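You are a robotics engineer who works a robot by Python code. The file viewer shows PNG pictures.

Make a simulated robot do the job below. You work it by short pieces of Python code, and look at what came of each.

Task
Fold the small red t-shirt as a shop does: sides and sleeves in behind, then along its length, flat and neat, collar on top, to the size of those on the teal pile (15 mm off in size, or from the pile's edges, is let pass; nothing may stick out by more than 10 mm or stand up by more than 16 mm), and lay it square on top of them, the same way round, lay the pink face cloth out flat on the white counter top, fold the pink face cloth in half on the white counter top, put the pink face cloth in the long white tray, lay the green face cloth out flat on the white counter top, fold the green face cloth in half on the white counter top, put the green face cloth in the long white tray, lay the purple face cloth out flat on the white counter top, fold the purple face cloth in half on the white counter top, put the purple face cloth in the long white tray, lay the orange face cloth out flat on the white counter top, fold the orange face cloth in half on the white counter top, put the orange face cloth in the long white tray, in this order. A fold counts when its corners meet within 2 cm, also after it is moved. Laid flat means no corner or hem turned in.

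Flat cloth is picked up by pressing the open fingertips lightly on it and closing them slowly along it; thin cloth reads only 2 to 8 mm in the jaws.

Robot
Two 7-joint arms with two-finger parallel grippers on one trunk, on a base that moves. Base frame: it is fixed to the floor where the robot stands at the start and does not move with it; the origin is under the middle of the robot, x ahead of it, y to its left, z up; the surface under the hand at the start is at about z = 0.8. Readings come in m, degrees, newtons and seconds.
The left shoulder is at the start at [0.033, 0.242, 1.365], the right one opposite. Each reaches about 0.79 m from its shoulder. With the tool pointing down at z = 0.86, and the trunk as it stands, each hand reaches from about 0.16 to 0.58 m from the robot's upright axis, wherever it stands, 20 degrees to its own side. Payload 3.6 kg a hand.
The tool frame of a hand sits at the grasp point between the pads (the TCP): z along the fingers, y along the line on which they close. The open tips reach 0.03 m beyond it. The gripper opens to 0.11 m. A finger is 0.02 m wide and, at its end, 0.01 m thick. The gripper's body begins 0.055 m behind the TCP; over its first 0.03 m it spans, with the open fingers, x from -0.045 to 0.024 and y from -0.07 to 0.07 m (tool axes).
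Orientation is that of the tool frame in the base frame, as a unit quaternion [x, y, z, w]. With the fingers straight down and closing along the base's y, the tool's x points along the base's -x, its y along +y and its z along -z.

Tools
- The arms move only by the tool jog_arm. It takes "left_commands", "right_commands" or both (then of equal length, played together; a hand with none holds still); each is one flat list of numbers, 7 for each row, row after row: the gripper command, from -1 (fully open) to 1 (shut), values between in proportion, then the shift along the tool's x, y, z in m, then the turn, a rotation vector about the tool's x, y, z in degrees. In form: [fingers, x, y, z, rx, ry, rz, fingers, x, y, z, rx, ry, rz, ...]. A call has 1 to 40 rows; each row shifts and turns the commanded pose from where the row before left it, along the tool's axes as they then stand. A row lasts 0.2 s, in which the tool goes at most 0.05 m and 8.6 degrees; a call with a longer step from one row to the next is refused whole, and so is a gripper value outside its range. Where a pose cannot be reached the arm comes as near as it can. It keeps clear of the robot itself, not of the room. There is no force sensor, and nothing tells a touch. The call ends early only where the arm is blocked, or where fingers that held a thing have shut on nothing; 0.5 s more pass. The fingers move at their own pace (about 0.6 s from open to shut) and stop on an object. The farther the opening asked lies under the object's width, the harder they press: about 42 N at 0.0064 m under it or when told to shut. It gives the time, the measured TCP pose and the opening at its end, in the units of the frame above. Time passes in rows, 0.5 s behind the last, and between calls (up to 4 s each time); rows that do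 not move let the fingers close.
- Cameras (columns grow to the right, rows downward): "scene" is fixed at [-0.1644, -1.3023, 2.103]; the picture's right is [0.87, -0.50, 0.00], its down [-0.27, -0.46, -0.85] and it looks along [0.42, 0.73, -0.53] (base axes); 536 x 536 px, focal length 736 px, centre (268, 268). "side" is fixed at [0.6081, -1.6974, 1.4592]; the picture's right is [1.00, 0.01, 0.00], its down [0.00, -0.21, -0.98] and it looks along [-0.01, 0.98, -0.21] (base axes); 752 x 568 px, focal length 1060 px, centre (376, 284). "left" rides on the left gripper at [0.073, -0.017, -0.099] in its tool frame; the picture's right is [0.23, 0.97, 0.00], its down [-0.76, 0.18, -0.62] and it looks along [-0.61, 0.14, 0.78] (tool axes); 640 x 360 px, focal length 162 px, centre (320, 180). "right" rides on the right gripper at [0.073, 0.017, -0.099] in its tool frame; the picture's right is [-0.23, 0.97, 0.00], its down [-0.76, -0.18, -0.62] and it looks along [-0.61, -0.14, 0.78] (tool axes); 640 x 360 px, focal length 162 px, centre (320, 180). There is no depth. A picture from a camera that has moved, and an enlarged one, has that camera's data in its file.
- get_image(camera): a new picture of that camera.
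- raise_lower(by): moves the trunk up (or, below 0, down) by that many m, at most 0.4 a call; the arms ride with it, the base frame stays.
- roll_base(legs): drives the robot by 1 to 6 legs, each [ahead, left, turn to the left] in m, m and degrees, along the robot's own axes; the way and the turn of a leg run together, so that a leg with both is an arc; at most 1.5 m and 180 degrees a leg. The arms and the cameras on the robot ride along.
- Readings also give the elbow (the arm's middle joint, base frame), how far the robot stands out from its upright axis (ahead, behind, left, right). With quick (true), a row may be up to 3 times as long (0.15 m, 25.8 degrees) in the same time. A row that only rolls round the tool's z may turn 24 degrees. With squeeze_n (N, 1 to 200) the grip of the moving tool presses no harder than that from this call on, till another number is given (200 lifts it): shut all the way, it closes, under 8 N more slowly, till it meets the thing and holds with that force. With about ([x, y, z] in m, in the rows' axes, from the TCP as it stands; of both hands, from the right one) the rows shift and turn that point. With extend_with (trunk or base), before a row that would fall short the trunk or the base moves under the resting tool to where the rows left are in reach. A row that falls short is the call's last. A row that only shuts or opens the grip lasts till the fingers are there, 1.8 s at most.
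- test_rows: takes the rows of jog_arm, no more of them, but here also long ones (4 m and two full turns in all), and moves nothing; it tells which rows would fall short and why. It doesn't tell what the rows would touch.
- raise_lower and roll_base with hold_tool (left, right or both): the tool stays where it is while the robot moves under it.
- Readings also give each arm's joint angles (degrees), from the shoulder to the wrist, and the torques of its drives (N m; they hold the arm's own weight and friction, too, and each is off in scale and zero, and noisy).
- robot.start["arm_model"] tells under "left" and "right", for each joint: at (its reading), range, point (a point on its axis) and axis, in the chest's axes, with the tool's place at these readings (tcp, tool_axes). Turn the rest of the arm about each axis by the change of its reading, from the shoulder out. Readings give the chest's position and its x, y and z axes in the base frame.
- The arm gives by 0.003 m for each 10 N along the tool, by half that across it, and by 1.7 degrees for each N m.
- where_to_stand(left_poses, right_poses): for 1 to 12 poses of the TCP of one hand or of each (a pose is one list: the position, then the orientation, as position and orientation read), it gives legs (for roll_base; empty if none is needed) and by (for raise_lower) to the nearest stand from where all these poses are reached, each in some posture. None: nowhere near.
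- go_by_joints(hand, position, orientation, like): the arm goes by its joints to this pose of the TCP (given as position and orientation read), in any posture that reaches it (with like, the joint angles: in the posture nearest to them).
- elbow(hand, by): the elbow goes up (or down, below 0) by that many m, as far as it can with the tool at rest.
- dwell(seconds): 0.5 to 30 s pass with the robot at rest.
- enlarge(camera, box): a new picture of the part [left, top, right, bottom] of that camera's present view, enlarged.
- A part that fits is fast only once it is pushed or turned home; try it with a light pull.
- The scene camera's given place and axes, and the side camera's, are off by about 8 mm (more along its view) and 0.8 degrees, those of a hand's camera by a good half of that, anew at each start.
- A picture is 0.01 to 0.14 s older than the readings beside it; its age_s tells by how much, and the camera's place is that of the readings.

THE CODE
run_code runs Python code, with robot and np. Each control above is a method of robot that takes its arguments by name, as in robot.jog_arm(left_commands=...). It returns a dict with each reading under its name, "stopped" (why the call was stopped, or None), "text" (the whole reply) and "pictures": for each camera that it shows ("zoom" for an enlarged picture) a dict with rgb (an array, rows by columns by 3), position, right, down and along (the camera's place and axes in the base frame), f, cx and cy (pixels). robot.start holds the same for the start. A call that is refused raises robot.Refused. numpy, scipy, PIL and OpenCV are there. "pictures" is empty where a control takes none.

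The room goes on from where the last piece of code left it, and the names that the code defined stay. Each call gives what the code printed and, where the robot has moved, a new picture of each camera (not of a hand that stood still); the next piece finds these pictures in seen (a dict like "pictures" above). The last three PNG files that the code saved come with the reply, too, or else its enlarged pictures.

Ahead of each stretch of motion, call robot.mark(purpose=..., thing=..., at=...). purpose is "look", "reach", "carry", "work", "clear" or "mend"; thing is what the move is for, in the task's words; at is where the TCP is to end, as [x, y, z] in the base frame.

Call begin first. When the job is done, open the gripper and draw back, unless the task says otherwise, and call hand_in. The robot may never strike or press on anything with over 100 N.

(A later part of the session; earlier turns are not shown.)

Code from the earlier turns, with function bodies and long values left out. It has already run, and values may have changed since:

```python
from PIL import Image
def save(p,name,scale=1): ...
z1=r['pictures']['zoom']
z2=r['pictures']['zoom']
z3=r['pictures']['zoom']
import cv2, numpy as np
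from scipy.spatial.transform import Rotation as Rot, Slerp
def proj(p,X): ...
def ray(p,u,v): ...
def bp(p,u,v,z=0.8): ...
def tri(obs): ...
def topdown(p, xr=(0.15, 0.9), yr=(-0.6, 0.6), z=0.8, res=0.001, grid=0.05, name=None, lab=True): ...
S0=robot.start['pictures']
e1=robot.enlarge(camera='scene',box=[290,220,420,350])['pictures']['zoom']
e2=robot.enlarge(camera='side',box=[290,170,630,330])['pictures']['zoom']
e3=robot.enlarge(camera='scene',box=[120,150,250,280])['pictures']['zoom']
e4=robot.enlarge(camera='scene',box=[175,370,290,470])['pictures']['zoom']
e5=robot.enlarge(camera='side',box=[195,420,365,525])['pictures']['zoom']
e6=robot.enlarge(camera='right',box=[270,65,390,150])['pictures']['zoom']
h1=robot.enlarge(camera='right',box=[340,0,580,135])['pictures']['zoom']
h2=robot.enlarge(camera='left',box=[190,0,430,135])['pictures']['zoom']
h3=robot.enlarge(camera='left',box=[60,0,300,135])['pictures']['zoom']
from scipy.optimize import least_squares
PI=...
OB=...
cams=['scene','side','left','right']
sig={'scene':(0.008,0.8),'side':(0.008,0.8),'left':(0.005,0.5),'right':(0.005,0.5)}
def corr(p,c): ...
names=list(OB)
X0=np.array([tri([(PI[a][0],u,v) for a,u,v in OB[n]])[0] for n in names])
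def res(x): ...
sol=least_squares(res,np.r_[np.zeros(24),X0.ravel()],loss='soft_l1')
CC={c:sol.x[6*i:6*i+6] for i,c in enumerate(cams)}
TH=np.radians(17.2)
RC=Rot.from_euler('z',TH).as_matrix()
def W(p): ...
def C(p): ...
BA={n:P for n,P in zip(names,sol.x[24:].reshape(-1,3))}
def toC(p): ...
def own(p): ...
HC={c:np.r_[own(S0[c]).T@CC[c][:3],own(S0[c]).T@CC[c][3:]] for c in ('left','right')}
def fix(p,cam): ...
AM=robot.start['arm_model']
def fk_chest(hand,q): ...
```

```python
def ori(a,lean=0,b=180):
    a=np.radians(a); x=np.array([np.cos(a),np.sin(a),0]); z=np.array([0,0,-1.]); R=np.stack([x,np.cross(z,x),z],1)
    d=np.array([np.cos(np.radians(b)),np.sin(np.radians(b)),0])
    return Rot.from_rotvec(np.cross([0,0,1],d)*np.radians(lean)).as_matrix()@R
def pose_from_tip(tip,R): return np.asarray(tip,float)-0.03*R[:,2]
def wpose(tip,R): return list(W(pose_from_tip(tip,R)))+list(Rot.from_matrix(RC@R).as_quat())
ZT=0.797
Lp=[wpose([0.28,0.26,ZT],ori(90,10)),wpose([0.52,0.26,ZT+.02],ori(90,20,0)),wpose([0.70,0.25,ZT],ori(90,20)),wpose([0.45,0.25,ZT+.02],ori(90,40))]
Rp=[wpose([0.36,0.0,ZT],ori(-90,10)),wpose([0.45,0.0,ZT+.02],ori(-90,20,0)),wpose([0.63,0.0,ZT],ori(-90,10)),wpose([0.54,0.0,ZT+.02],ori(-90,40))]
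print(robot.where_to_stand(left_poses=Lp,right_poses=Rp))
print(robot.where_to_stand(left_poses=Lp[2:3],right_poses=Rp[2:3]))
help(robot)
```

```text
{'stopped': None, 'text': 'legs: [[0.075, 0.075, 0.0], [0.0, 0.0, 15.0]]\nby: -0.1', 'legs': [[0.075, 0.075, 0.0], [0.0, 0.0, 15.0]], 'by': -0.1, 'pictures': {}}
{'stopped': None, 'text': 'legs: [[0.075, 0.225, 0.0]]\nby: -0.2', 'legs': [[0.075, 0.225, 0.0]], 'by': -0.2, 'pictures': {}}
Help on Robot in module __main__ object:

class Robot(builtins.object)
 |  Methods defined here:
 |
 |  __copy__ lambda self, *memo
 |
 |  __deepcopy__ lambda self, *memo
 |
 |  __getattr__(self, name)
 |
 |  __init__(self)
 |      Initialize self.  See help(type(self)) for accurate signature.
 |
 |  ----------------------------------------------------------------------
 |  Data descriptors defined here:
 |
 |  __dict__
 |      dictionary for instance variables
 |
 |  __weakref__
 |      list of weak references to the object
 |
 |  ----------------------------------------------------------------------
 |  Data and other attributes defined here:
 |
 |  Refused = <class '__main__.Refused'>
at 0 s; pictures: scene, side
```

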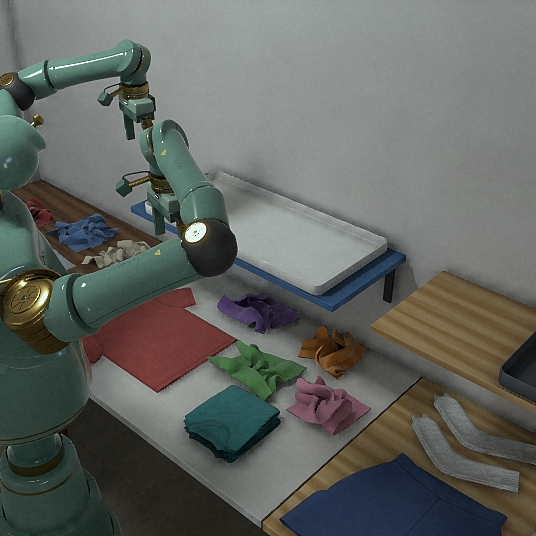

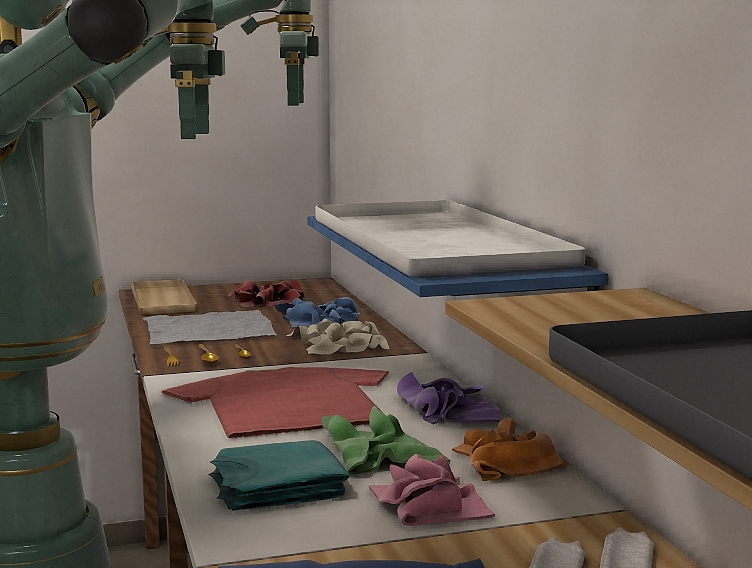

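```python
def rodr(a,th):
    K=np.array([[0,-a[2],a[1]],[a[2],0,-a[0]],[-a[1],a[0],0]]); return np.eye(3)+np.sin(th)*K+(1-np.cos(th))*K@K
_A={h:(np.array(AM[h]['axis'])/np.linalg.norm(AM[h]['axis'],axis=1)[:,None],np.array(AM[h]['point']),np.array(AM[h]['at']),np.array(AM[h]['tcp']),Rot.from_matrix(np.array(AM[h]['tool_axes']).T).as_matrix(),np.array(AM[h]['range'])) for h in AM}
def fk_chest(hand,q):
    ax,pt,at,tcp,TA,_=_A[hand]; R=np.eye(3); t=np.zeros(3); pts=np.zeros((7,3)); axs=np.zeros((7,3))
    for i in range(7):
        pts[i]=R@pt[i]+t; axs[i]=R@ax[i]
        Ri=rodr(ax[i],np.radians(q[i]-at[i])); t=R@(pt[i]-Ri@pt[i])+t; R=R@Ri
    return R@tcp+t,R@TA,pts,axs
def fk(hand,q,ch):
    p,R,pts,axs=fk_chest(hand,q); cp,cR=ch
    return cR@p+cp,cR@R,pts@cR.T+cp,axs@cR.T
def ik(hand,p,R,q0,ch,it=60,margin=3):
    rg=_A[hand][5]; q=np.array(q0,float)
    for k in range(it):
        pp,RR,pts,axs=fk(hand,q,ch)
        e=np.r_[p-pp,0.25*Rot.from_matrix(R@RR.T).as_rotvec()]
        if np.linalg.norm(e)<2e-4: return q,0.
        J=np.r_[np.cross(axs,pp-pts).T,0.25*axs.T]
        free=np.ones(7,bool)
        for _ in range(3):
            Jf=J*free; dq=np.degrees(Jf.T@np.linalg.solve(Jf@Jf.T+4e-4*np.eye(6),e))
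            hit=((q<=rg[:,0]+margin+1e-6)&(dq<0))|((q>=rg[:,1]-margin-1e-6)&(dq>0))
            if not hit.any(): break
            free&=~hit
        m=np.abs(dq).max()
        if m>20: dq*=20/m
        q=np.clip(q+dq,rg[:,0]+margin,rg[:,1]-margin)
    return q,np.linalg.norm(e)
BOX={'shelf':([0.570,-0.396,1.115],[0.88,0.322,1.137]),'tray':([0.58,-0.36,1.13],[0.87,0.28,1.17]),'wood':([0.570,-1.4,1.115],[0.88,-0.5,1.137]),'wall':([0.871,-2,0],[1.2,2,3])}
def spheres(hand,q,ch):
    p,R,pts,axs=fk(hand,q,ch); S=[]
    sh,el,wr=pts[1],pts[3],pts[5]
    for t in np.linspace(0.3,1,6): S.append((sh+(el-sh)*t,0.058))
    S.append((el,0.068))
    for t in np.linspace(0,1,8): S.append((pts[4]+(wr-pts[4])*t,0.05))
    S.append((wr,0.058))
    for z in (-0.15,-0.11): S.append((p+R@[0,0,z],0.047))
    for y in (-0.05,0,0.05):
        for x in (-0.02,0.005): S.append((p+R@[x,y,-0.078],0.027))
    S.append((p+R@[0.083,0.017 if hand=='right' else -0.017,-0.112],0.028))
    return S
def boxd(c,b): return np.linalg.norm(np.maximum(0,np.maximum(np.array(b[0])-c,c-np.array(b[1]))))
def clear(hand,q,ch,boxes=None):
    S=spheres(hand,q,ch)
    return min(boxd(c,BOX[b])-r for c,r in S for b in (boxes or BOX))
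def chest_guess(u,v,dz,yaw=0): 
    Rz=Rot.from_euler('z',yaw,degrees=True).as_matrix()
    return (np.array([u,v,1.3656+dz])+Rz@[0.017,0,0],Rz@Rot.from_euler('y',2,degrees=True).as_matrix())
rng=np.random.default_rng(0)
def iks(hand,tip,R,ch,n=40):
    rg=_A[hand][5]; out=[]
    for i in range(n):
        q,e=ik(hand,pose_from_tip(tip,R),R,rng.uniform(rg[:,0],rg[:,1]),ch)
        if e==0: out.append(q)
    return out
ch=chest_guess(0.045,0.13,-0.17)
for hand,tip,R in [('left',[0.70,0.25,ZT],ori(90,20)),('left',[0.70,0.25,ZT],ori(-90,20)),('left',[0.28,0.26,ZT],ori(90,5)),('left',[0.52,0.26,ZT+.02],ori(90,25,0)),('right',[0.63,0,ZT],ori(-90,10)),('right',[0.36,0,ZT],ori(-90,5)),('right',[0.45,0,ZT+.02],ori(-90,25,0))]:
    print(hand,tip)
    L=iks(hand,tip,R,ch,14)
    for q in sorted(L,key=lambda q:q[2]): print('   ',np.round(q),fk(hand,q,ch)[2][3],round(clear(hand,q,ch),3))
```

```text
left [0.7, 0.25, 0.797]
    [ 65.   3. -63.  36.  65. -76. -37.] [0.3655 0.3644 1.0632] 0.051
    [ 56.  -7. -18.  36. 161.  83.  83.] [0.347  0.3252 1.0357] 0.053
left [0.7, 0.25, 0.797]
    [ 66.   4. -69.  36.  70. -74. 144.] [0.3684 0.3671 1.0696] 0.048
    [  66.    4.  -68.   36. -152.   74.  -77.] [0.3679 0.3669 1.0685] 0.048
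    [ 57.  -4. -27.  36.  37. -83. 134.] [0.3502 0.3352 1.0383] 0.053
    [ 56.  -6. -20.  36.  31. -83. 132.] [0.3476 0.3276 1.036 ] 0.053
    [ 56.  -7. -18.  36. 161.  83. -97.] [0.3471 0.3252 1.0357] 0.053
    [ 55. -15.   7.  36.   6. -82. 122.] [0.3408 0.2962 1.0366] 0.053
left [0.28, 0.26, 0.797]
    [ 23.  36. -65. 137. 159. 137. 116.] [0.1894 0.5323 0.9489] 0.267
left [0.52, 0.26, 0.8170000000000001]
    [  88.    6. -130.   48.  160.  -95.  -31.] [0.3921 0.3844 1.1564] 0.003
    [  74.   12.  -92.   48. -123.  116.   88.] [0.3776 0.4068 1.0993] 0.029
    [  67.   11.  -74.   48. -146.  127.   81.] [0.3677 0.4037 1.0719] 0.039
    [ 56.   4. -40.  48. 161. 153.  54.] [0.3464 0.3725 1.028 ] 0.041
    [ 56.   4. -40.  48. 161. 153.  54.] [0.3464 0.3723 1.028 ] 0.041
    [  54.    1.  -34.   48.  107. -159.    6.] [0.3424 0.3627 1.022 ] 0.041
right [0.63, 0, 0.797]
    [  92.    8. -136.   58.  -84.   53.  122.] [ 0.3935 -0.1338  1.1766] 0.007
    [  61.   14.  -65.   58. -159.   95.  101.] [ 0.3526 -0.1599  1.0455] 0.043
    [  51.    7.  -41.   58.   62. -106.  -27.] [ 0.3322 -0.1282  1.0079] 0.043
    [ 44. -16.   5.  58. 129. 110.  59.] [ 0.3045 -0.0294  0.991 ] 0.043
right [0.36, 0, 0.797]
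    [ 104.   16. -144.  124. -132.   52. -167.] [ 0.3839 -0.1828  1.2363] 0.132
    [  97.   24. -135.  124.   78.  -63.   36.] [ 0.3751 -0.2211  1.1998] 0.137
    [  61.   39.  -94.  124. -160.  102.  147.] [ 0.3057 -0.284   1.0599] 0.192
    [  60.   39.  -92.  124. -161.  103.  145.] [ 0.3016 -0.2843  1.0538] 0.192
    [  27.   31.  -56.  124.   85. -134.   26.] [ 0.216  -0.2527  0.9497] 0.192
    [ 16.  22. -43. 124. 143. 149.  82.] [ 0.1731 -0.2121  0.9127] 0.192
    [ -3. -12. -16. 124.  95. 158.  28.] [ 0.083  -0.0385  0.8904] 0.192
right [0.45, 0, 0.8170000000000001]
    [ 100.   10. -143.   77.  -61.   73.  108.] [ 0.3922 -0.1467  1.2152] 0.024
    [  86.   21. -115.   77.  -96.   92.  112.] [ 0.3794 -0.1979  1.1505] 0.04
    [  60.   22.  -72.   77.  127. -129.    9.] [ 0.3403 -0.2048  1.0449] 0.044
    [  54.   20.  -62.   77.  126. -140.   15.] [ 0.3288 -0.1948  1.0215] 0.044
at 0 s; pictures: none, as the robot has not moved
```

```python
ST={}; CMD={}; GR={'left':-1.,'right':-1.}
def upd(r,reset=()):
    for k,v in r.items():
        if k not in ('pictures','text'): ST[k]=v
    for h in reset: CMD[h]=meas(h)
def meas(h): return C(ST[h+'_position']),RC.T@Rot.from_quat(ST[h+'_orientation']).as_matrix()
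def tipof(pR): return pR[0]+0.03*pR[1][:,2]
def chest(): return C(ST['chest position']),RC.T@Rot.from_matrix(np.array(ST['chest axes']).T).as_matrix()
def base():
    x,y,hd=ST['robot x, y, heading']; c=C([x,y,0]); return c[0],c[1],hd-np.degrees(TH)
def mark(purpose,thing,tip): robot.mark(purpose=purpose,thing=thing,at=[float(x) for x in W(np.array(tip,float)+[0,0,0.03])])
def status():
    print('t',ST['t'],'base',np.round(base(),3),'chest',chest()[0],'stopped',ST['stopped'])
    for h in ('left','right'):
        m=meas(h); print(h,'tip',tipof(m),'err',np.round((tipof(m)-tipof(CMD[h]))*1000,1),'w',ST[h+'_width'],'q',ST[h+'_joint angles'],'tq',ST[h+'_joint torques'],'clr %.3f'%clear(h,ST[h+'_joint angles'],chest()))
def leg_to(u,v,yaw):
    bu,bv,by=base(); th=np.radians(yaw-by); d=np.array([u-bu,v-bv]); a=np.radians(by)+th/2
    d=np.array([[np.cos(a),np.sin(a)],[-np.sin(a),np.cos(a)]])@d
    if abs(th)>1e-3: d*= (th/2)/np.sin(th/2)
    return [float(d[0]),float(d[1]),float(np.degrees(th))]
upd(robot.start,('left','right'))
mark('reach','small red t-shirt',[0.29,0.245,ZT])
r=robot.roll_base(legs=[leg_to(0.0,0.13,0)]); upd(r,('left','right')); status()
r=robot.raise_lower(by=-0.17); upd(r,('left','right')); status(); print(r['text'])
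```

```text
t 1.9 base [ 0.004  0.129 -0.7  ] chest [0.0173 0.1296 1.3655] stopped None
left tip [0.4545 0.4546 1.3706] err [0. 0. 0.] w 0.1102 q [138.1, 48.9, -116.8, 85.6, 163.8, -127.9, 78.6] tq [13.14, -3.4, 5.42, -2.39, -0.09, 0.19, -0.14] clr 0.322
right tip [0.3325 0.0178 1.34  ] err [0. 0. 0.] w 0.1102 q [119.4, 32.2, -83.2, 112.7, -103.3, 124.8, -139.3] tq [11.74, 0.05, 6.48, -4.07, 0.03, 0.13, 0.16] clr 0.332
t 4.5 base [ 0.004  0.129 -0.7  ] chest [0.0543 0.1272 1.1957] stopped None
left tip [0.4839 0.4538 1.1666] err [0. 0. 0.] w 0.1102 q [143.5, 48.8, -122.1, 87.3, 164.2, -124.7, 76.0] tq [12.44, -3.12, 5.36, -2.08, -0.18, 0.18, -0.12] clr 0.141
right tip [0.3316 0.0157 1.1709] err [0. 0. 0.] w 0.1102 q [128.9, 33.5, -82.9, 119.3, -96.5, 120.9, -131.8] tq [9.59, -0.46, 5.91, -4.35, -0.07, -0.08, 0.17] clr 0.225
t: 4.5
left_position: [0.3305, 0.5773, 1.1965]
left_orientation: [-0.145, 0.989, -0.006, -0.042]
left_width: 0.1102
left_joint angles: [143.5, 48.8, -122.1, 87.3, 164.2, -124.7, 76.0]
left_joint torques: [12.44, -3.12, 5.36, -2.08, -0.18, 0.18, -0.12]
left_elbow: [0.0651, 0.632, 1.3419]
right_position: [0.3123, 0.1133, 1.2009]
right_orientation: [-0.144, 0.99, -0.004, -0.003]
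right_width: 0.1102
right_joint angles: [128.9, 33.5, -82.9, 119.3, -96.5, 120.9, -131.8]
right_joint torques: [9.59, -0.46, 5.91, -4.35, -0.07, -0.08, 0.17]
right_elbow: [0.3691, -0.1639, 1.3381]
trunk travel left (down, up): [-0.309, 0.454]
robot x, y, heading: [-0.0347, 0.1246, 16.5]
stands out: [0.55, 0.29, 0.54, 0.45]
chest position: [0.0143, 0.1376, 1.1957]
chest axes: [[0.9498, 0.28, -0.1395], [-0.2827, 0.9592, 0.0], [0.1338, 0.0395, 0.9902]]
the left hand was carried 0.032 m aside
at 5 s; pictures: scene, right, left, side
```

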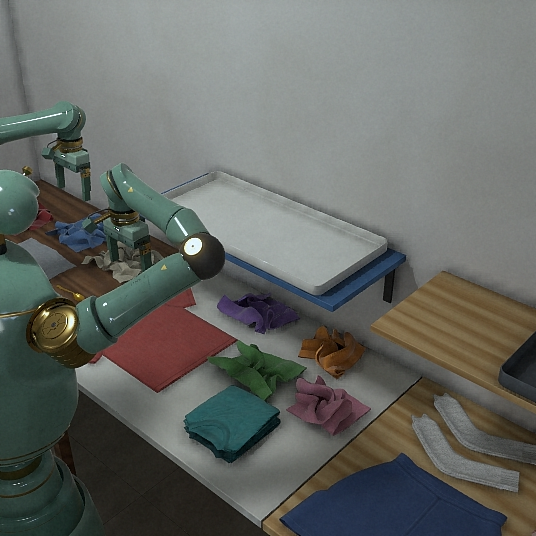

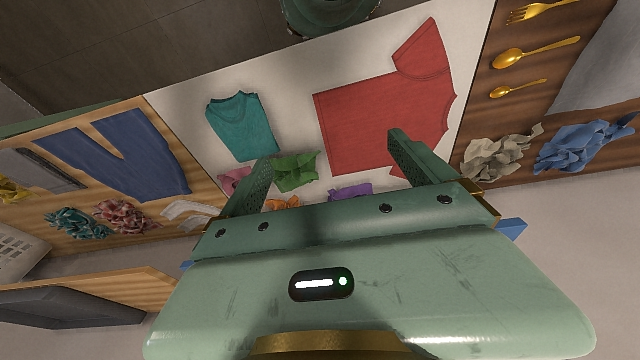

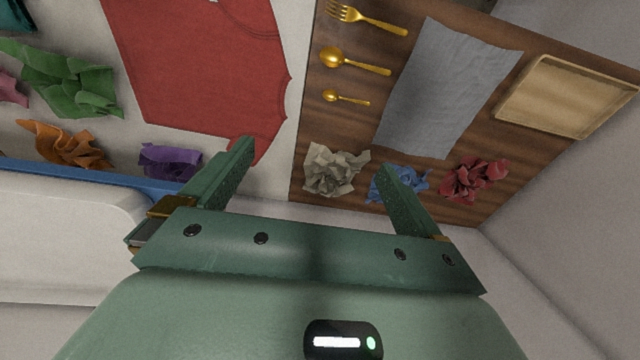

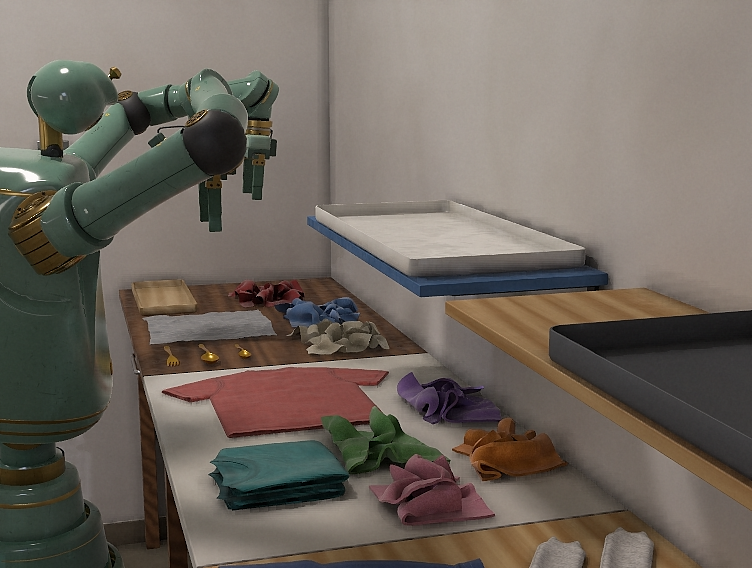

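```python
from scipy.interpolate import PchipInterpolator, CubicHermiteSpline
def Rof(a,lu,lv): return ori(a,np.hypot(lu,lv),np.degrees(np.arctan2(lv,lu)))
def par(pR,aref=None):
    p,R=pR; up=-R[:,2]; ln=np.degrees(np.arccos(np.clip(up[2],-1,1))); b=np.arctan2(up[1],up[0])
    lu,lv=ln*np.cos(b),ln*np.sin(b); R0=Rof(0,lu,lv); x=R0.T@R[:,0]; a=np.degrees(np.arctan2(-x[1],x[0]))
    if aref is not None: a=aref+(a-aref+180)%360-180
    return np.r_[tipof(pR),a,lu,lv]
def P2(w): R=Rof(*w[3:6]); return pose_from_tip(w[:3],R),R
def gcmd(w): return float(np.clip(1-2*w/0.11,-1,1))
WID={'left':0.11,'right':0.11}; AREF={'left':180.,'right':180.}
def cur(h): return np.r_[par(CMD[h],AREF[h]),WID[h]]
def rows_from(h,samples):
    p,R=CMD[h]; rows=[]
    for s in samples:
        p2,R2=P2(s); w=s[6] if s[6]>=0.012 else 0.
        rows.append([gcmd(w)]+list(R.T@(p2-p))+list(np.degrees(Rot.from_matrix(R.T@R2).as_rotvec()))); p,R=p2,R2
    return np.array(rows)
def plan(paths,v=0.15,wr=32,ease=True,vs=None):
    # paths: hand -> waypoints [u,v,z,a,lean_u,lean_v,opening] of the finger tips
    K={h:np.array([cur(h)]+[list(w) for w in paths[h]],float) for h in paths}; n=len(next(iter(K.values())))-1
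    dur=np.zeros(n)
    for h,k in K.items():
        for i in range(n):
            a,b=P2(k[i]),P2(k[i+1]); vv=vs[i] if vs is not None else v
            dur[i]=max(dur[i],np.linalg.norm(k[i+1,:3]-k[i,:3])/vv,np.linalg.norm(k[i+1,3:6]-k[i,3:6])/wr,0.05)
    if ease: dur[0]+=0.15; dur[-1]+=0.15
    T=np.r_[0,np.cumsum(dur)]; N=max(1,int(np.ceil(T[-1]/0.2)))
    while True:
        out={}; ok=True
        for h,k in K.items():
            d=PchipInterpolator(T,k).derivative()(T) if n>1 else np.array([(k[1]-k[0])/T[1]]*2)
            if n>1:
                for i in range(1,n):   # keep curves round, but heights monotone
                    c=(k[i+1]-k[i-1])/(T[i+1]-T[i-1]); d[i,:2]=0.5*(d[i,:2]+c[:2])*(np.abs(d[i,:2])>0)
            if ease: d[0]*=0.3; d[-1]*=0.3
            s=CubicHermiteSpline(T,k,d)(np.linspace(0,T[-1],N+1)[1:]); rows=rows_from(h,s); out[h]=s
            if np.linalg.norm(rows[:,1:4],axis=1).max()>0.049 or np.linalg.norm(rows[:,4:],axis=1).max()>8.5: ok=False
        if ok: return out
        N+=1
def sim(S,verbose=False):
    ch=chest()
    for h,s in S.items():
        q=np.array(ST[h+'_joint angles']); mc=9; me=0
        for w in s:
            q,e=ik(h,*P2(w),q,ch,margin=1); c=clear(h,q,ch); mc=min(mc,c); me=max(me,e)
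            if verbose: print(h,w,np.round(q),round(c,3),round(e,4))
        print(' sim',h,len(s),'rows; end q',np.round(q),'min clr %.3f max err %.4f'%(mc,me))
def test(S):
    N=len(next(iter(S.values()))); idx=np.arange(N) if N<=40 else np.unique(np.round(np.linspace(0,N-1,40)).astype(int))
    r=robot.test_rows(**{h+'_commands':[float(x) for x in rows_from(h,s[idx]).ravel()] for h,s in S.items()}); print(' test:',r['text']); return r
LAST={}
def run(S,show=True,**kw):
    N=len(next(iter(S.values()))); nch=int(np.ceil(N/40)); bs=np.round(np.linspace(0,N,nch+1)).astype(int)
    for i,j in zip(bs[:-1],bs[1:]):
        r=robot.jog_arm(**{h+'_commands':[float(x) for x in rows_from(h,s[i:j]).ravel()] for h,s in S.items()},**kw); upd(r); LAST['r']=r
        for h,s in S.items(): CMD[h]=P2(s[j-1]); AREF[h]=s[j-1][3]; WID[h]=s[j-1][6] if s[j-1][6]>=0.012 else 0.
        extra=[l for l in r['text'].split('\n') if not any(l.startswith(k) for k in ('t:','left_','right_','trunk travel','robot x','stands out','chest '))]
        if extra: print('EXTRA',extra)
        bad=any(np.linalg.norm(meas(h)[0]-CMD[h][0])>0.012 for h in S)
        if r['stopped'] or bad:
            print('STOPPED/short',r['stopped']); status()
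            for h in S: CMD[h]=meas(h)
            raise RuntimeError('stopped')
    if show: status()
    return r
def cam(c,box=None):
    p=(robot.enlarge(camera=c,box=box)['pictures']['zoom'] if box else robot.get_image(camera=c)['pictures'][c]); return fix(p,c)
q=cam('right',[280,0,500,200]); topdown(q,xr=(0.2,0.8),yr=(-0.1,0.45),z=0.799,res=0.0007,name='a.png')
print(cur('left'),cur('right'))
n_=np.array([0.857,0.514]); cuff=np.array([0.280,0.238]); cL=cuff+n_*0.020
S=plan({'left':[[*(cL+[0.03,0.03]),ZT+0.13,128,-2,-2,0.05],[*cL,ZT+0.03,121,-3.4,-2,0.036]],
        'right':[[0.36,-0.003,ZT+0.13,102,-3,0,0.05],[0.3635,-0.003,ZT+0.03,90,-4,0,0.036]]},v=0.2)
sim(S); test(S);
```

```text
[  0.4839   0.4538   1.1666 179.4817   4.8605  -0.0618   0.11  ] [  0.3316   0.0157   1.1709 179.3518   0.4105   0.3993   0.11  ]
 sim left 17 rows; end q [  93.   30. -120.  135.   86.  -88.   79.] min clr 0.118 max err 0.0000
 sim right 17 rows; end q [  82.   37. -103.  124. -147.   95.  -28.] min clr 0.140 max err 0.0000
 test: every row is in reach
at 5 s; pictures: scene, side, a.png
```

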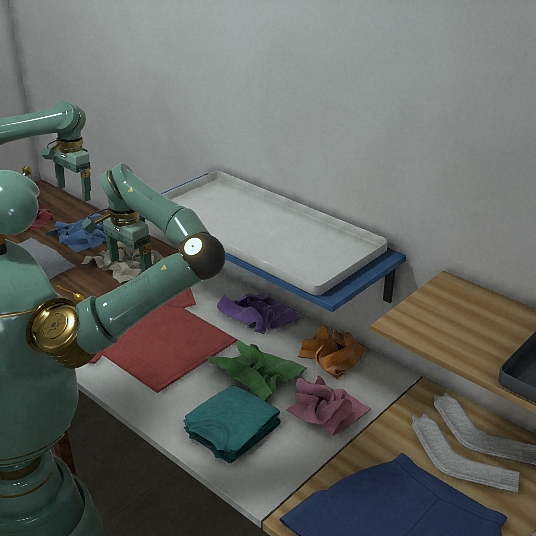

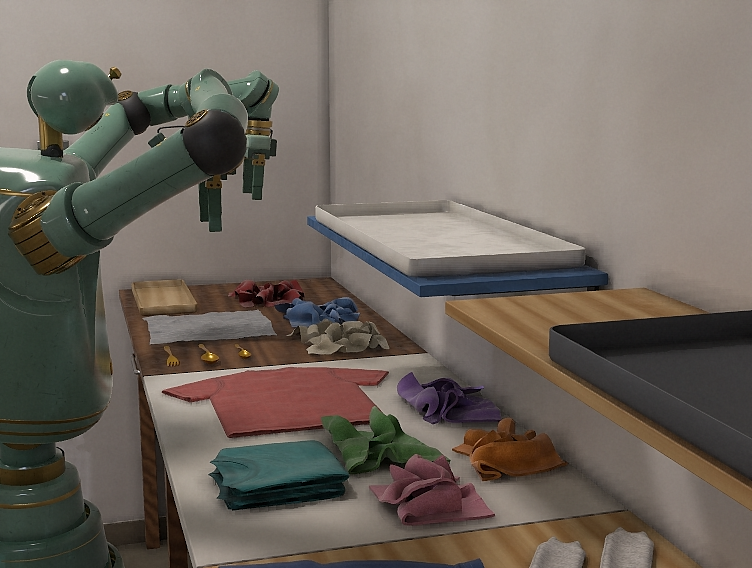

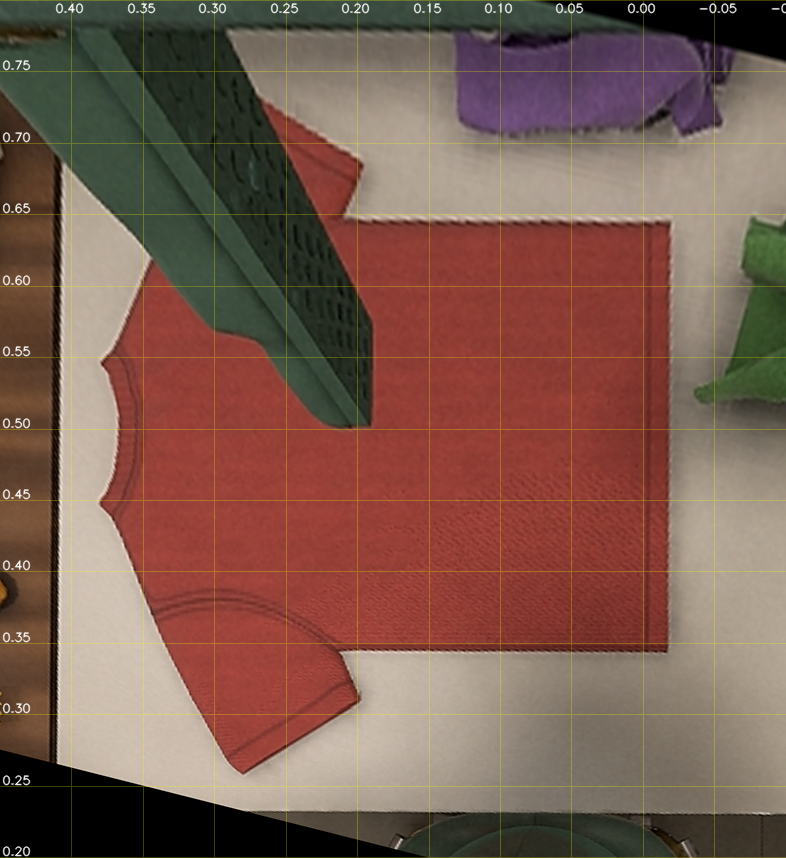

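```python
cuff=np.array([0.284,0.2385]); cL=cuff+n_*0.020
pl={'left':[[*(cL+[0.03,0.03]),ZT+0.13,128,-2,-2,0.05],[*cL,ZT+0.025,121,-3.4,-2,0.036]],
        'right':[[0.36,-0.003,ZT+0.13,102,-3,0,0.05],[0.3645,-0.003,ZT+0.025,90,-4,0,0.036]]}
# look ahead: drag and fold
pl2={'left':pl['left']+[[0.226,0.249,ZT+0.015,121,15,0,0.036],[0.33,0.249,ZT+0.11,90,20,0,0.036],[0.44,0.249,ZT+0.015,59,25,-14,0.036]],
     'right':pl['right']+[[0.2885,-0.003,ZT+0.015,90,5,0,0.036],[0.335,-0.003,ZT+0.04,90,15,0,0.036],[0.37,-0.003,ZT+0.015,90,28,0,0.036]]}
S=plan(pl2,v=0.2); sim(S); test(S)
S=plan(pl,v=0.2)
mark('reach','small red t-shirt',[*cL,ZT])
run(S)
```

```text
sim left 31 rows; end q [  85.   14. -106.   71.  136. -114.  -25.] min clr 0.039 max err 0.0012
 sim right 31 rows; end q [  80.   29. -100.   92. -113.  102.  -60.] min clr 0.087 max err 0.0000
 test: every row is in reach
EXTRA ["left joints allow a turn about the tool's z of: [250.0, -90.0]", "right joints allow a turn about the tool's z of: [220.0, -180.0]"]
t 9.1 base [ 0.004  0.129 -0.7  ] chest [0.0549 0.1275 1.1954] stopped None
left tip [0.3026 0.2474 0.8202] err [ 1.5 -1.4 -1.8] w 0.0353 q [92.1, 30.0, -120.3, 133.6, 84.9, -87.3, 78.1] tq [12.0, 1.68, 3.95, 2.97, -0.18, 0.03, -0.09] clr 0.185
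right tip [ 0.365  -0.0023  0.8206] err [ 0.5  0.7 -1.4] w 0.0349 q [81.4, 36.9, -103.4, 123.3, -146.4, 93.6, -27.8] tq [10.96, 0.32, 6.7, 0.84, -0.06, 0.04, 0.19] clr 0.174
at 9 s; pictures: scene, right, left, side
```

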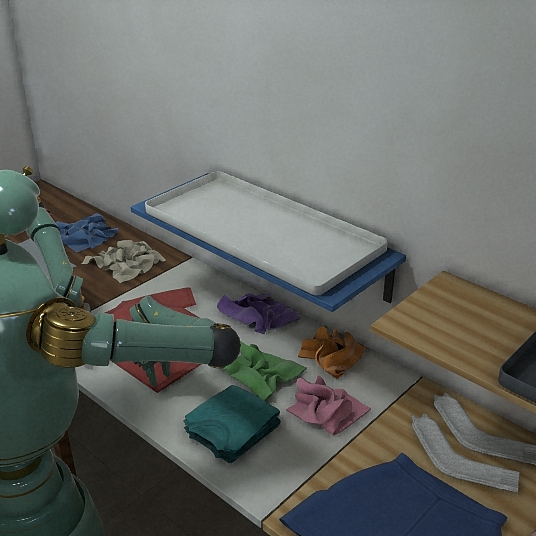

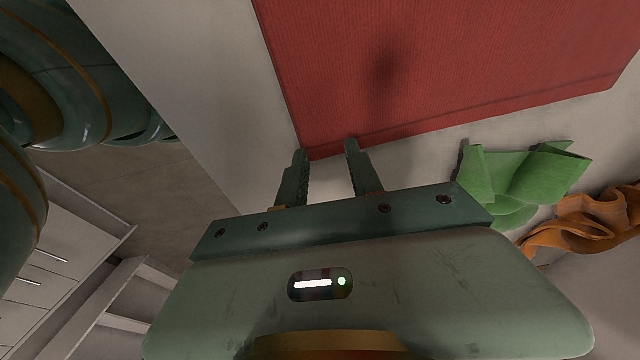

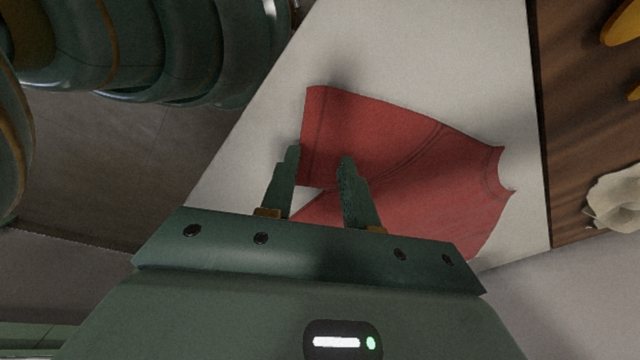

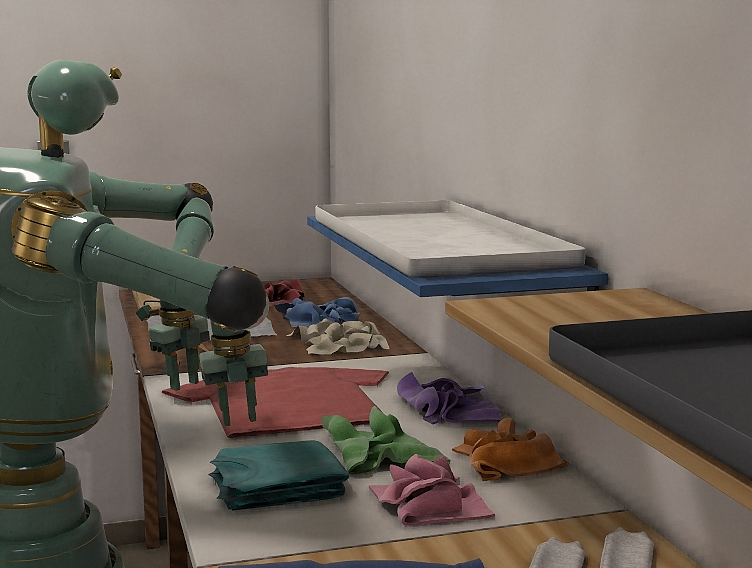

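```python
def fingers(h,w=None):
    p,R=meas(h); w=ST[h+'_width'] if w is None else w; out=[]
    for s in (-1,1):
        out.append(np.array([p+R@[x,s*(w/2+y),0.03] for x,y in ((-.01,0),(.01,0),(.01,.01),(-.01,.01))]))
    return out
def overlay(q,polys,cols=None):
    im=np.ascontiguousarray(q['rgb'].copy())
    for i,P in enumerate(polys):
        uv=proj(q,P)-0.5; cv2.polylines(im,[np.round(uv*16).astype(np.int32)],True,(cols[i] if cols else (255,255,0)),1,cv2.LINE_AA,4)
    return im
def ground(P,z=None): P=P.copy(); P[:,2]=ZT if z is None else z; return P
def handview(h,box=None,z=None,name=None):
    q=cam(h,box or [240,90,400,180]); F=fingers(h); im=overlay(q,F+[ground(f,z) for f in F],[(255,255,0)]*2+[(0,255,255)]*2)
    if name: Image.fromarray(im).save(name)
    return q,im
qL,a=handview('left',[240,75,420,200]); qR,b=handview('right',[240,85,400,200])
print(a.shape,b.shape)
Image.fromarray(a).save('a.png');Image.fromarray(b).save('b.png')
q=cam('side',[150,350,280,445]); Image.fromarray(overlay(q,fingers('left')+fingers('right'))).save('c.png')
```

```text
(360, 640, 3) (360, 640, 3)
at 9 s; pictures: a.png, b.png, c.png
```

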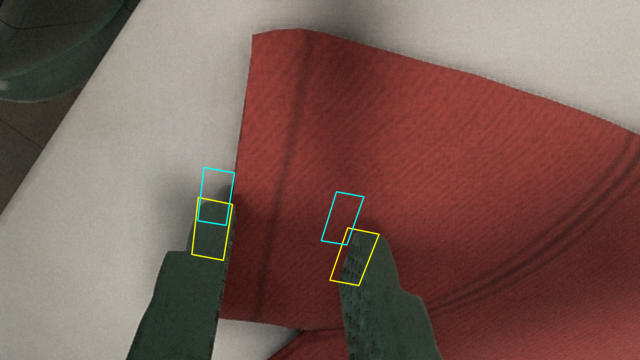

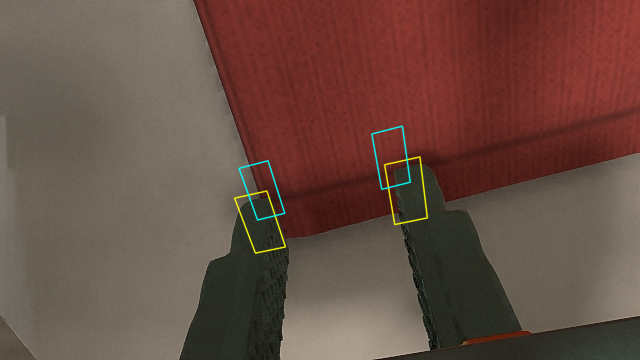

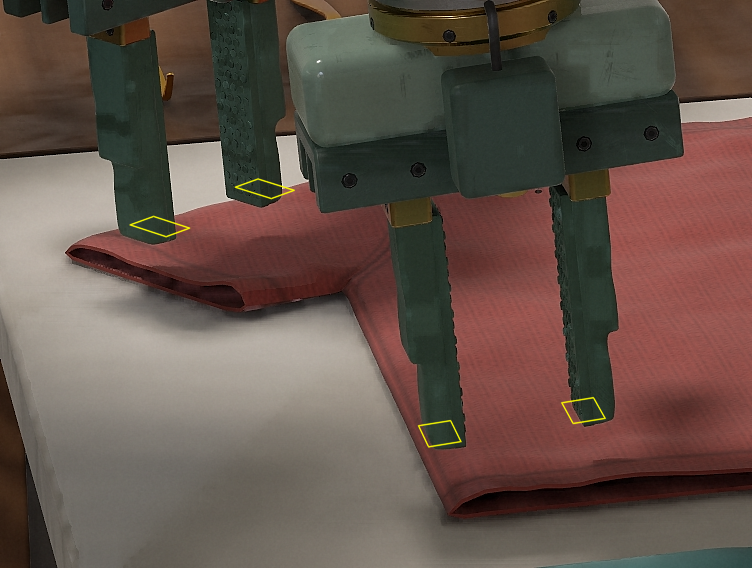

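```python
def tq(h): return np.array(ST[h+'_joint torques'])
def force(h,t0):
    q=ST[h+'_joint angles']; p,R,pts,axs=fk(h,q,chest()); J=np.cross(axs,p-pts)
    return np.linalg.lstsq(J,-(tq(h)-t0),rcond=None)[0]
T0={h:tq(h) for h in ('left','right')}
def wp(h,**k):
    w=cur(h)
    for a,b in k.items():
        if a=='d': w[:3]+=b
        else: w[['u','v','z','a','lu','lv','w'].index(a)]=b
    return w
def brief():
    print('t',ST['t'],*['| %s tip %s err %s w %.4f F %s'%(h[0],tipof(meas(h)),np.round((tipof(meas(h))-tipof(CMD[h]))*1000,1),ST[h+'_width'],np.round(force(h,T0[h]),1)) for h in ('left','right')])
run(plan({'left':[wp('left',d=[0.001,0.002,0],z=0.803)],'right':[wp('right',z=0.803)]},v=0.05),show=False); brief()
run(plan({'left':[wp('left',z=0.7995)],'right':[wp('right',z=0.7995)]},v=0.05),show=False); brief()
q=cam('side',[150,350,280,445]); Image.fromarray(overlay(q,fingers('left')+fingers('right'))).save('c.png')
```

```text
EXTRA ["left joints allow a turn about the tool's z of: [260.0, -90.0]", "right joints allow a turn about the tool's z of: [210.0, -180.0]"]
t 10.1 | l tip [0.3034 0.2493 0.8026] err [ 1.2 -1.5 -0.4] w 0.0349 F [-0.8  0.3  5.4] | r tip [ 0.3656 -0.003   0.8017] err [ 1.1 -0.  -1.3] w 0.0349 F [ 1.4  2.5 -2. ]
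EXTRA ["left joints allow a turn about the tool's z of: [260.0, -90.0]", "right joints allow a turn about the tool's z of: [210.0, -180.0]"]
t 10.7 | l tip [0.3031 0.249  0.8021] err [ 1.  -1.7  2.6] w 0.0346 F [ 0.2  3.4 15.7] | r tip [ 0.3654 -0.0024  0.8007] err [0.9 0.6 1.2] w 0.0349 F [ 0.4 -2.4  6.6]
at 11 s; pictures: scene, right, left, side, c.png
```

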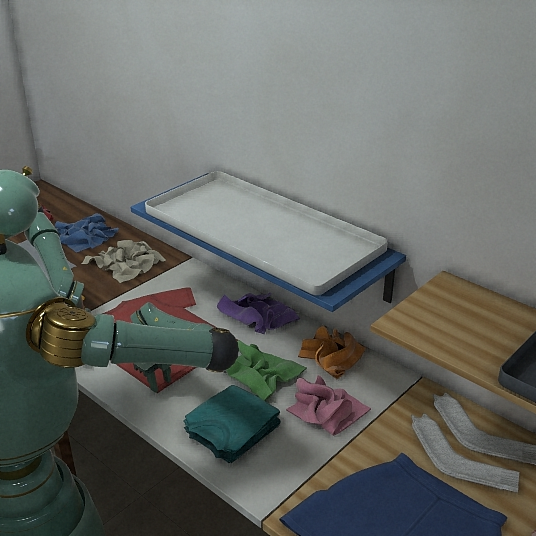

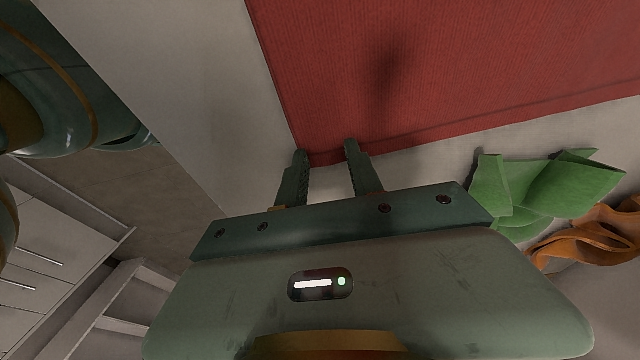

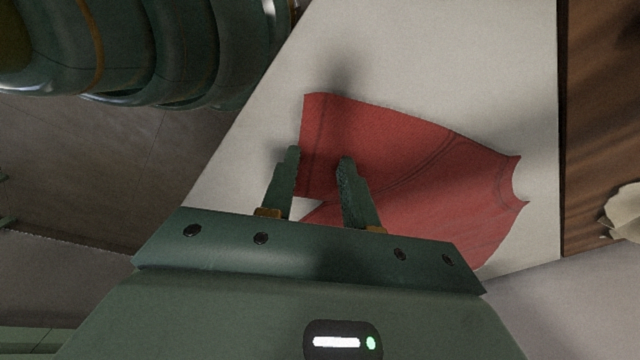

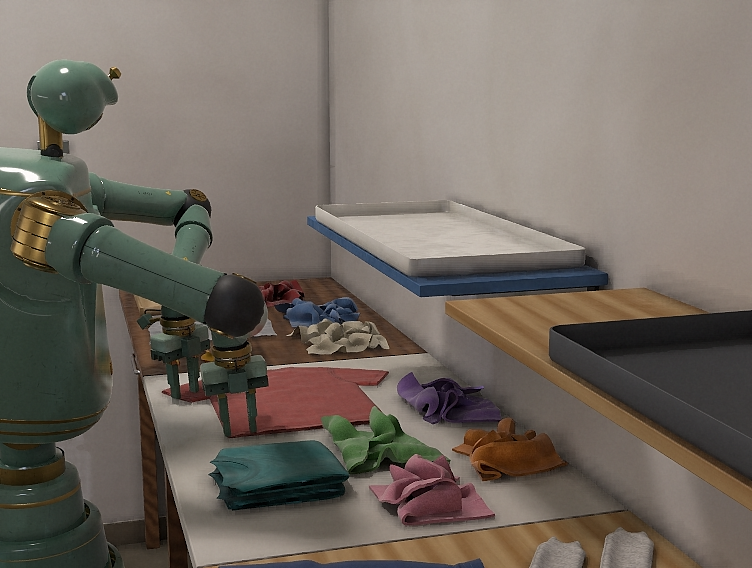

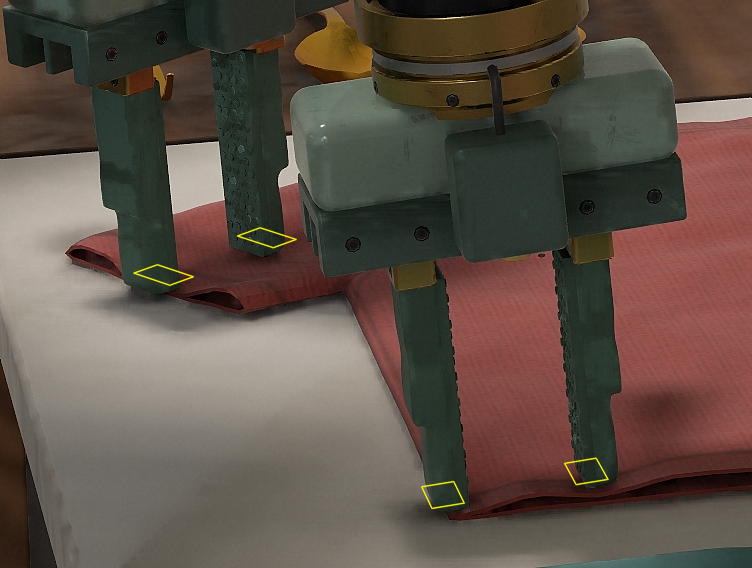

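```python
_run0=run
import io,contextlib
def run(S,show=False,**kw):
    b=io.StringIO()
    try:
        with contextlib.redirect_stdout(b): r=_run0(S,show=show,**kw)
    finally:
        for l in b.getvalue().split('\n'):
            if l.startswith('EXTRA'):
                ex=[e for e in eval(l[6:]) if 'joints allow' not in e]
                if ex: print('EXTRA',ex)
            elif l: print(l)
    brief(); return r
def closing(h,n,dz=0.,shift=(0,0)):
    w0=cur(h); out=[]
    ws=list(np.linspace(w0[6],0.013,n+1)[1:])+[0,0]
    for w in ws:
        f=min(1,(w0[6]-w)/(w0[6]-0.004)); s=w0.copy(); s[6]=w; s[2]+=dz*f; s[:2]+=np.array(shift)*f; out.append(s)
    return np.array(out)
mark('work','small red t-shirt',cur('left')[:3])
run({'left':closing('left',5,0.0003),'right':closing('right',5,-0.0007)})
q=cam('side',[150,350,280,445]); save(q,'c.png'); save(cam('left',[240,75,420,200]),'a.png'); save(cam('right',[240,85,400,200]),'b.png')
```

```text
t 18.1 | l tip [0.3021 0.2488 0.8013] err [-0.  -2.   1.5] w 0.0040 F [-1.6  0.4 11.6] | r tip [ 0.365  -0.0019  0.7999] err [0.5 1.1 1.1] w 0.0043 F [1.1 0.3 3.7]
at 18 s; pictures: scene, right, left, side, c.png, a.png, b.png
```

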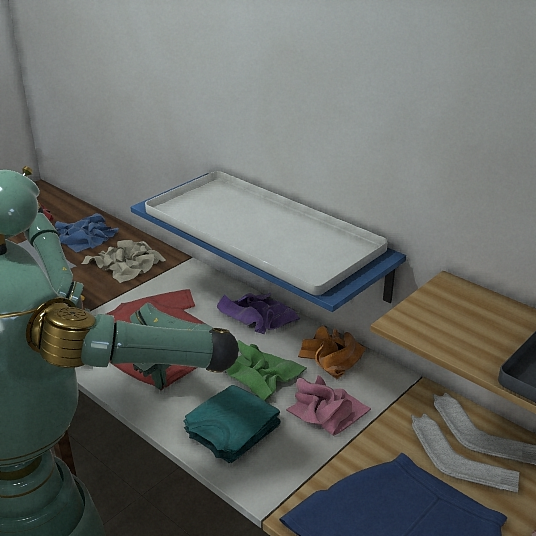

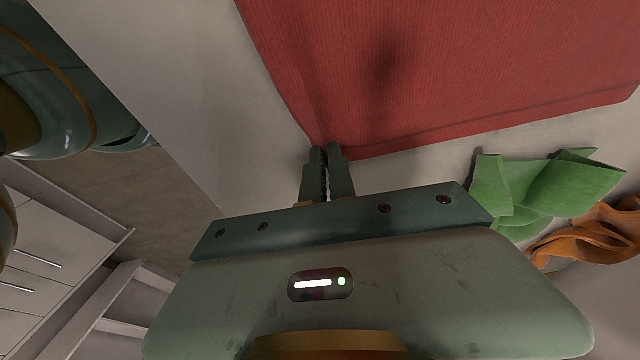

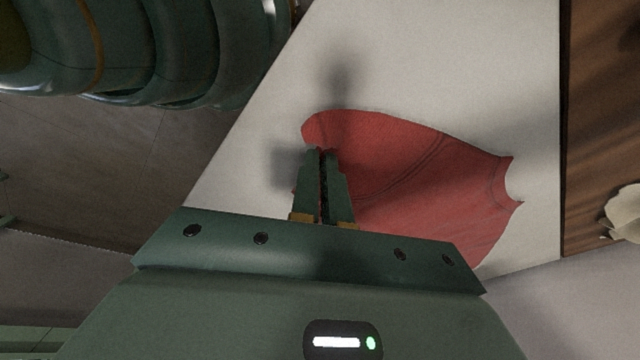

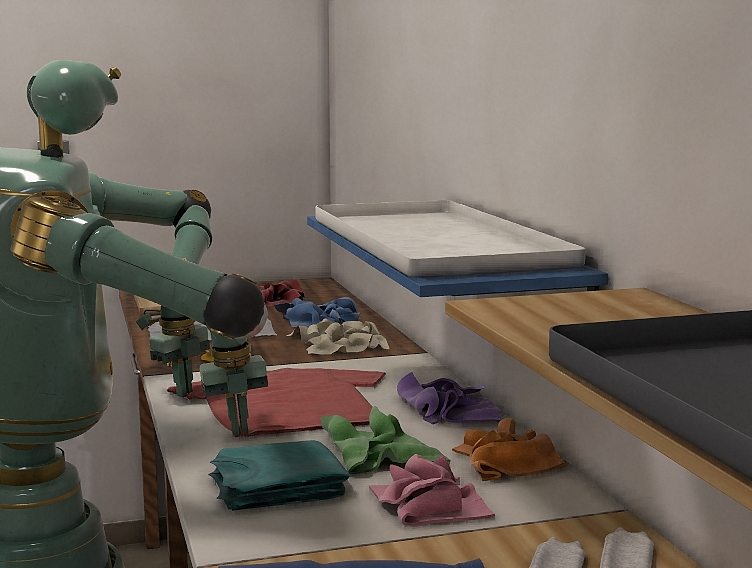

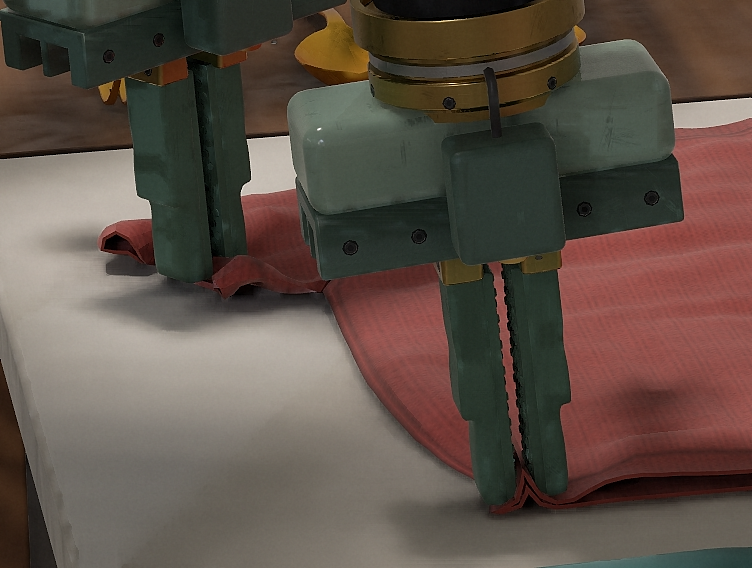

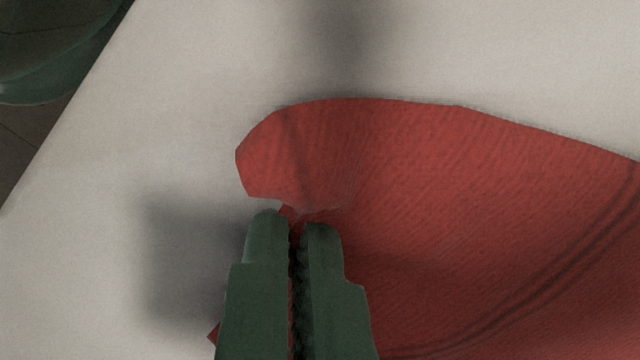

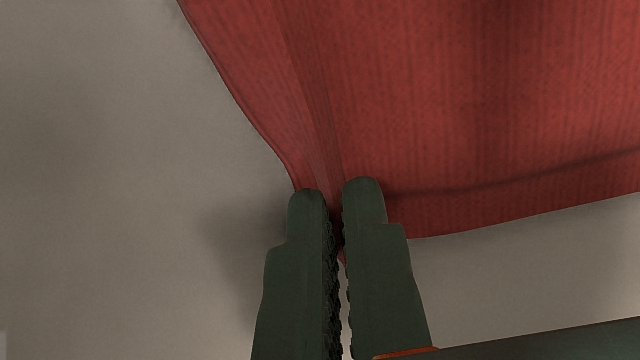

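```python
L=cur('left'); R_=cur('right'); print(L,R_)
S=plan({'left':[wp('left',u=L[0]-0.012,z=0.809),wp('left',u=L[0]-0.06,z=0.814,lu=0,lv=0)],
        'right':[wp('right',u=R_[0]-0.012,z=0.808),wp('right',u=R_[0]-0.06,z=0.812,lu=-4)]},v=0.07)
sim(S); test(S)
mark('work','small red t-shirt',S['left'][-1][:3])
run(S)
q=cam('side',[130,340,430,500]); save(q,'c.png')
topdown(cam('left'),xr=(0.15,0.75),yr=(-0.1,0.45),z=0.803,res=0.0008,name='a.png')
topdown(cam('right'),xr=(0.15,0.75),yr=(-0.1,0.45),z=0.803,res=0.0008,name='b.png');
```

```text
[  0.3021   0.2508   0.7998 121.      -3.4     -2.       0.    ] [ 0.3645 -0.003   0.7988 90.     -4.      0.      0.    ]
 sim left 7 rows; end q [  88.   30. -123.  141.   80.  -88.   86.] min clr 0.190 max err 0.0000
 sim right 7 rows; end q [  78.   37. -108.  133. -156.   97.  -19.] min clr 0.180 max err 0.0000
 test: every row is in reach
t 19.9 | l tip [0.2434 0.2494 0.8126] err [ 1.2 -1.4 -1.4] w 0.0040 F [2.5 1.1 4.5] | r tip [ 0.3054 -0.0023  0.8109] err [ 0.9  0.7 -1.1] w 0.0043 F [ 2.8 -0.6  0.5]
at 20 s; pictures: scene, right, left, side, c.png, a.png, b.png
```

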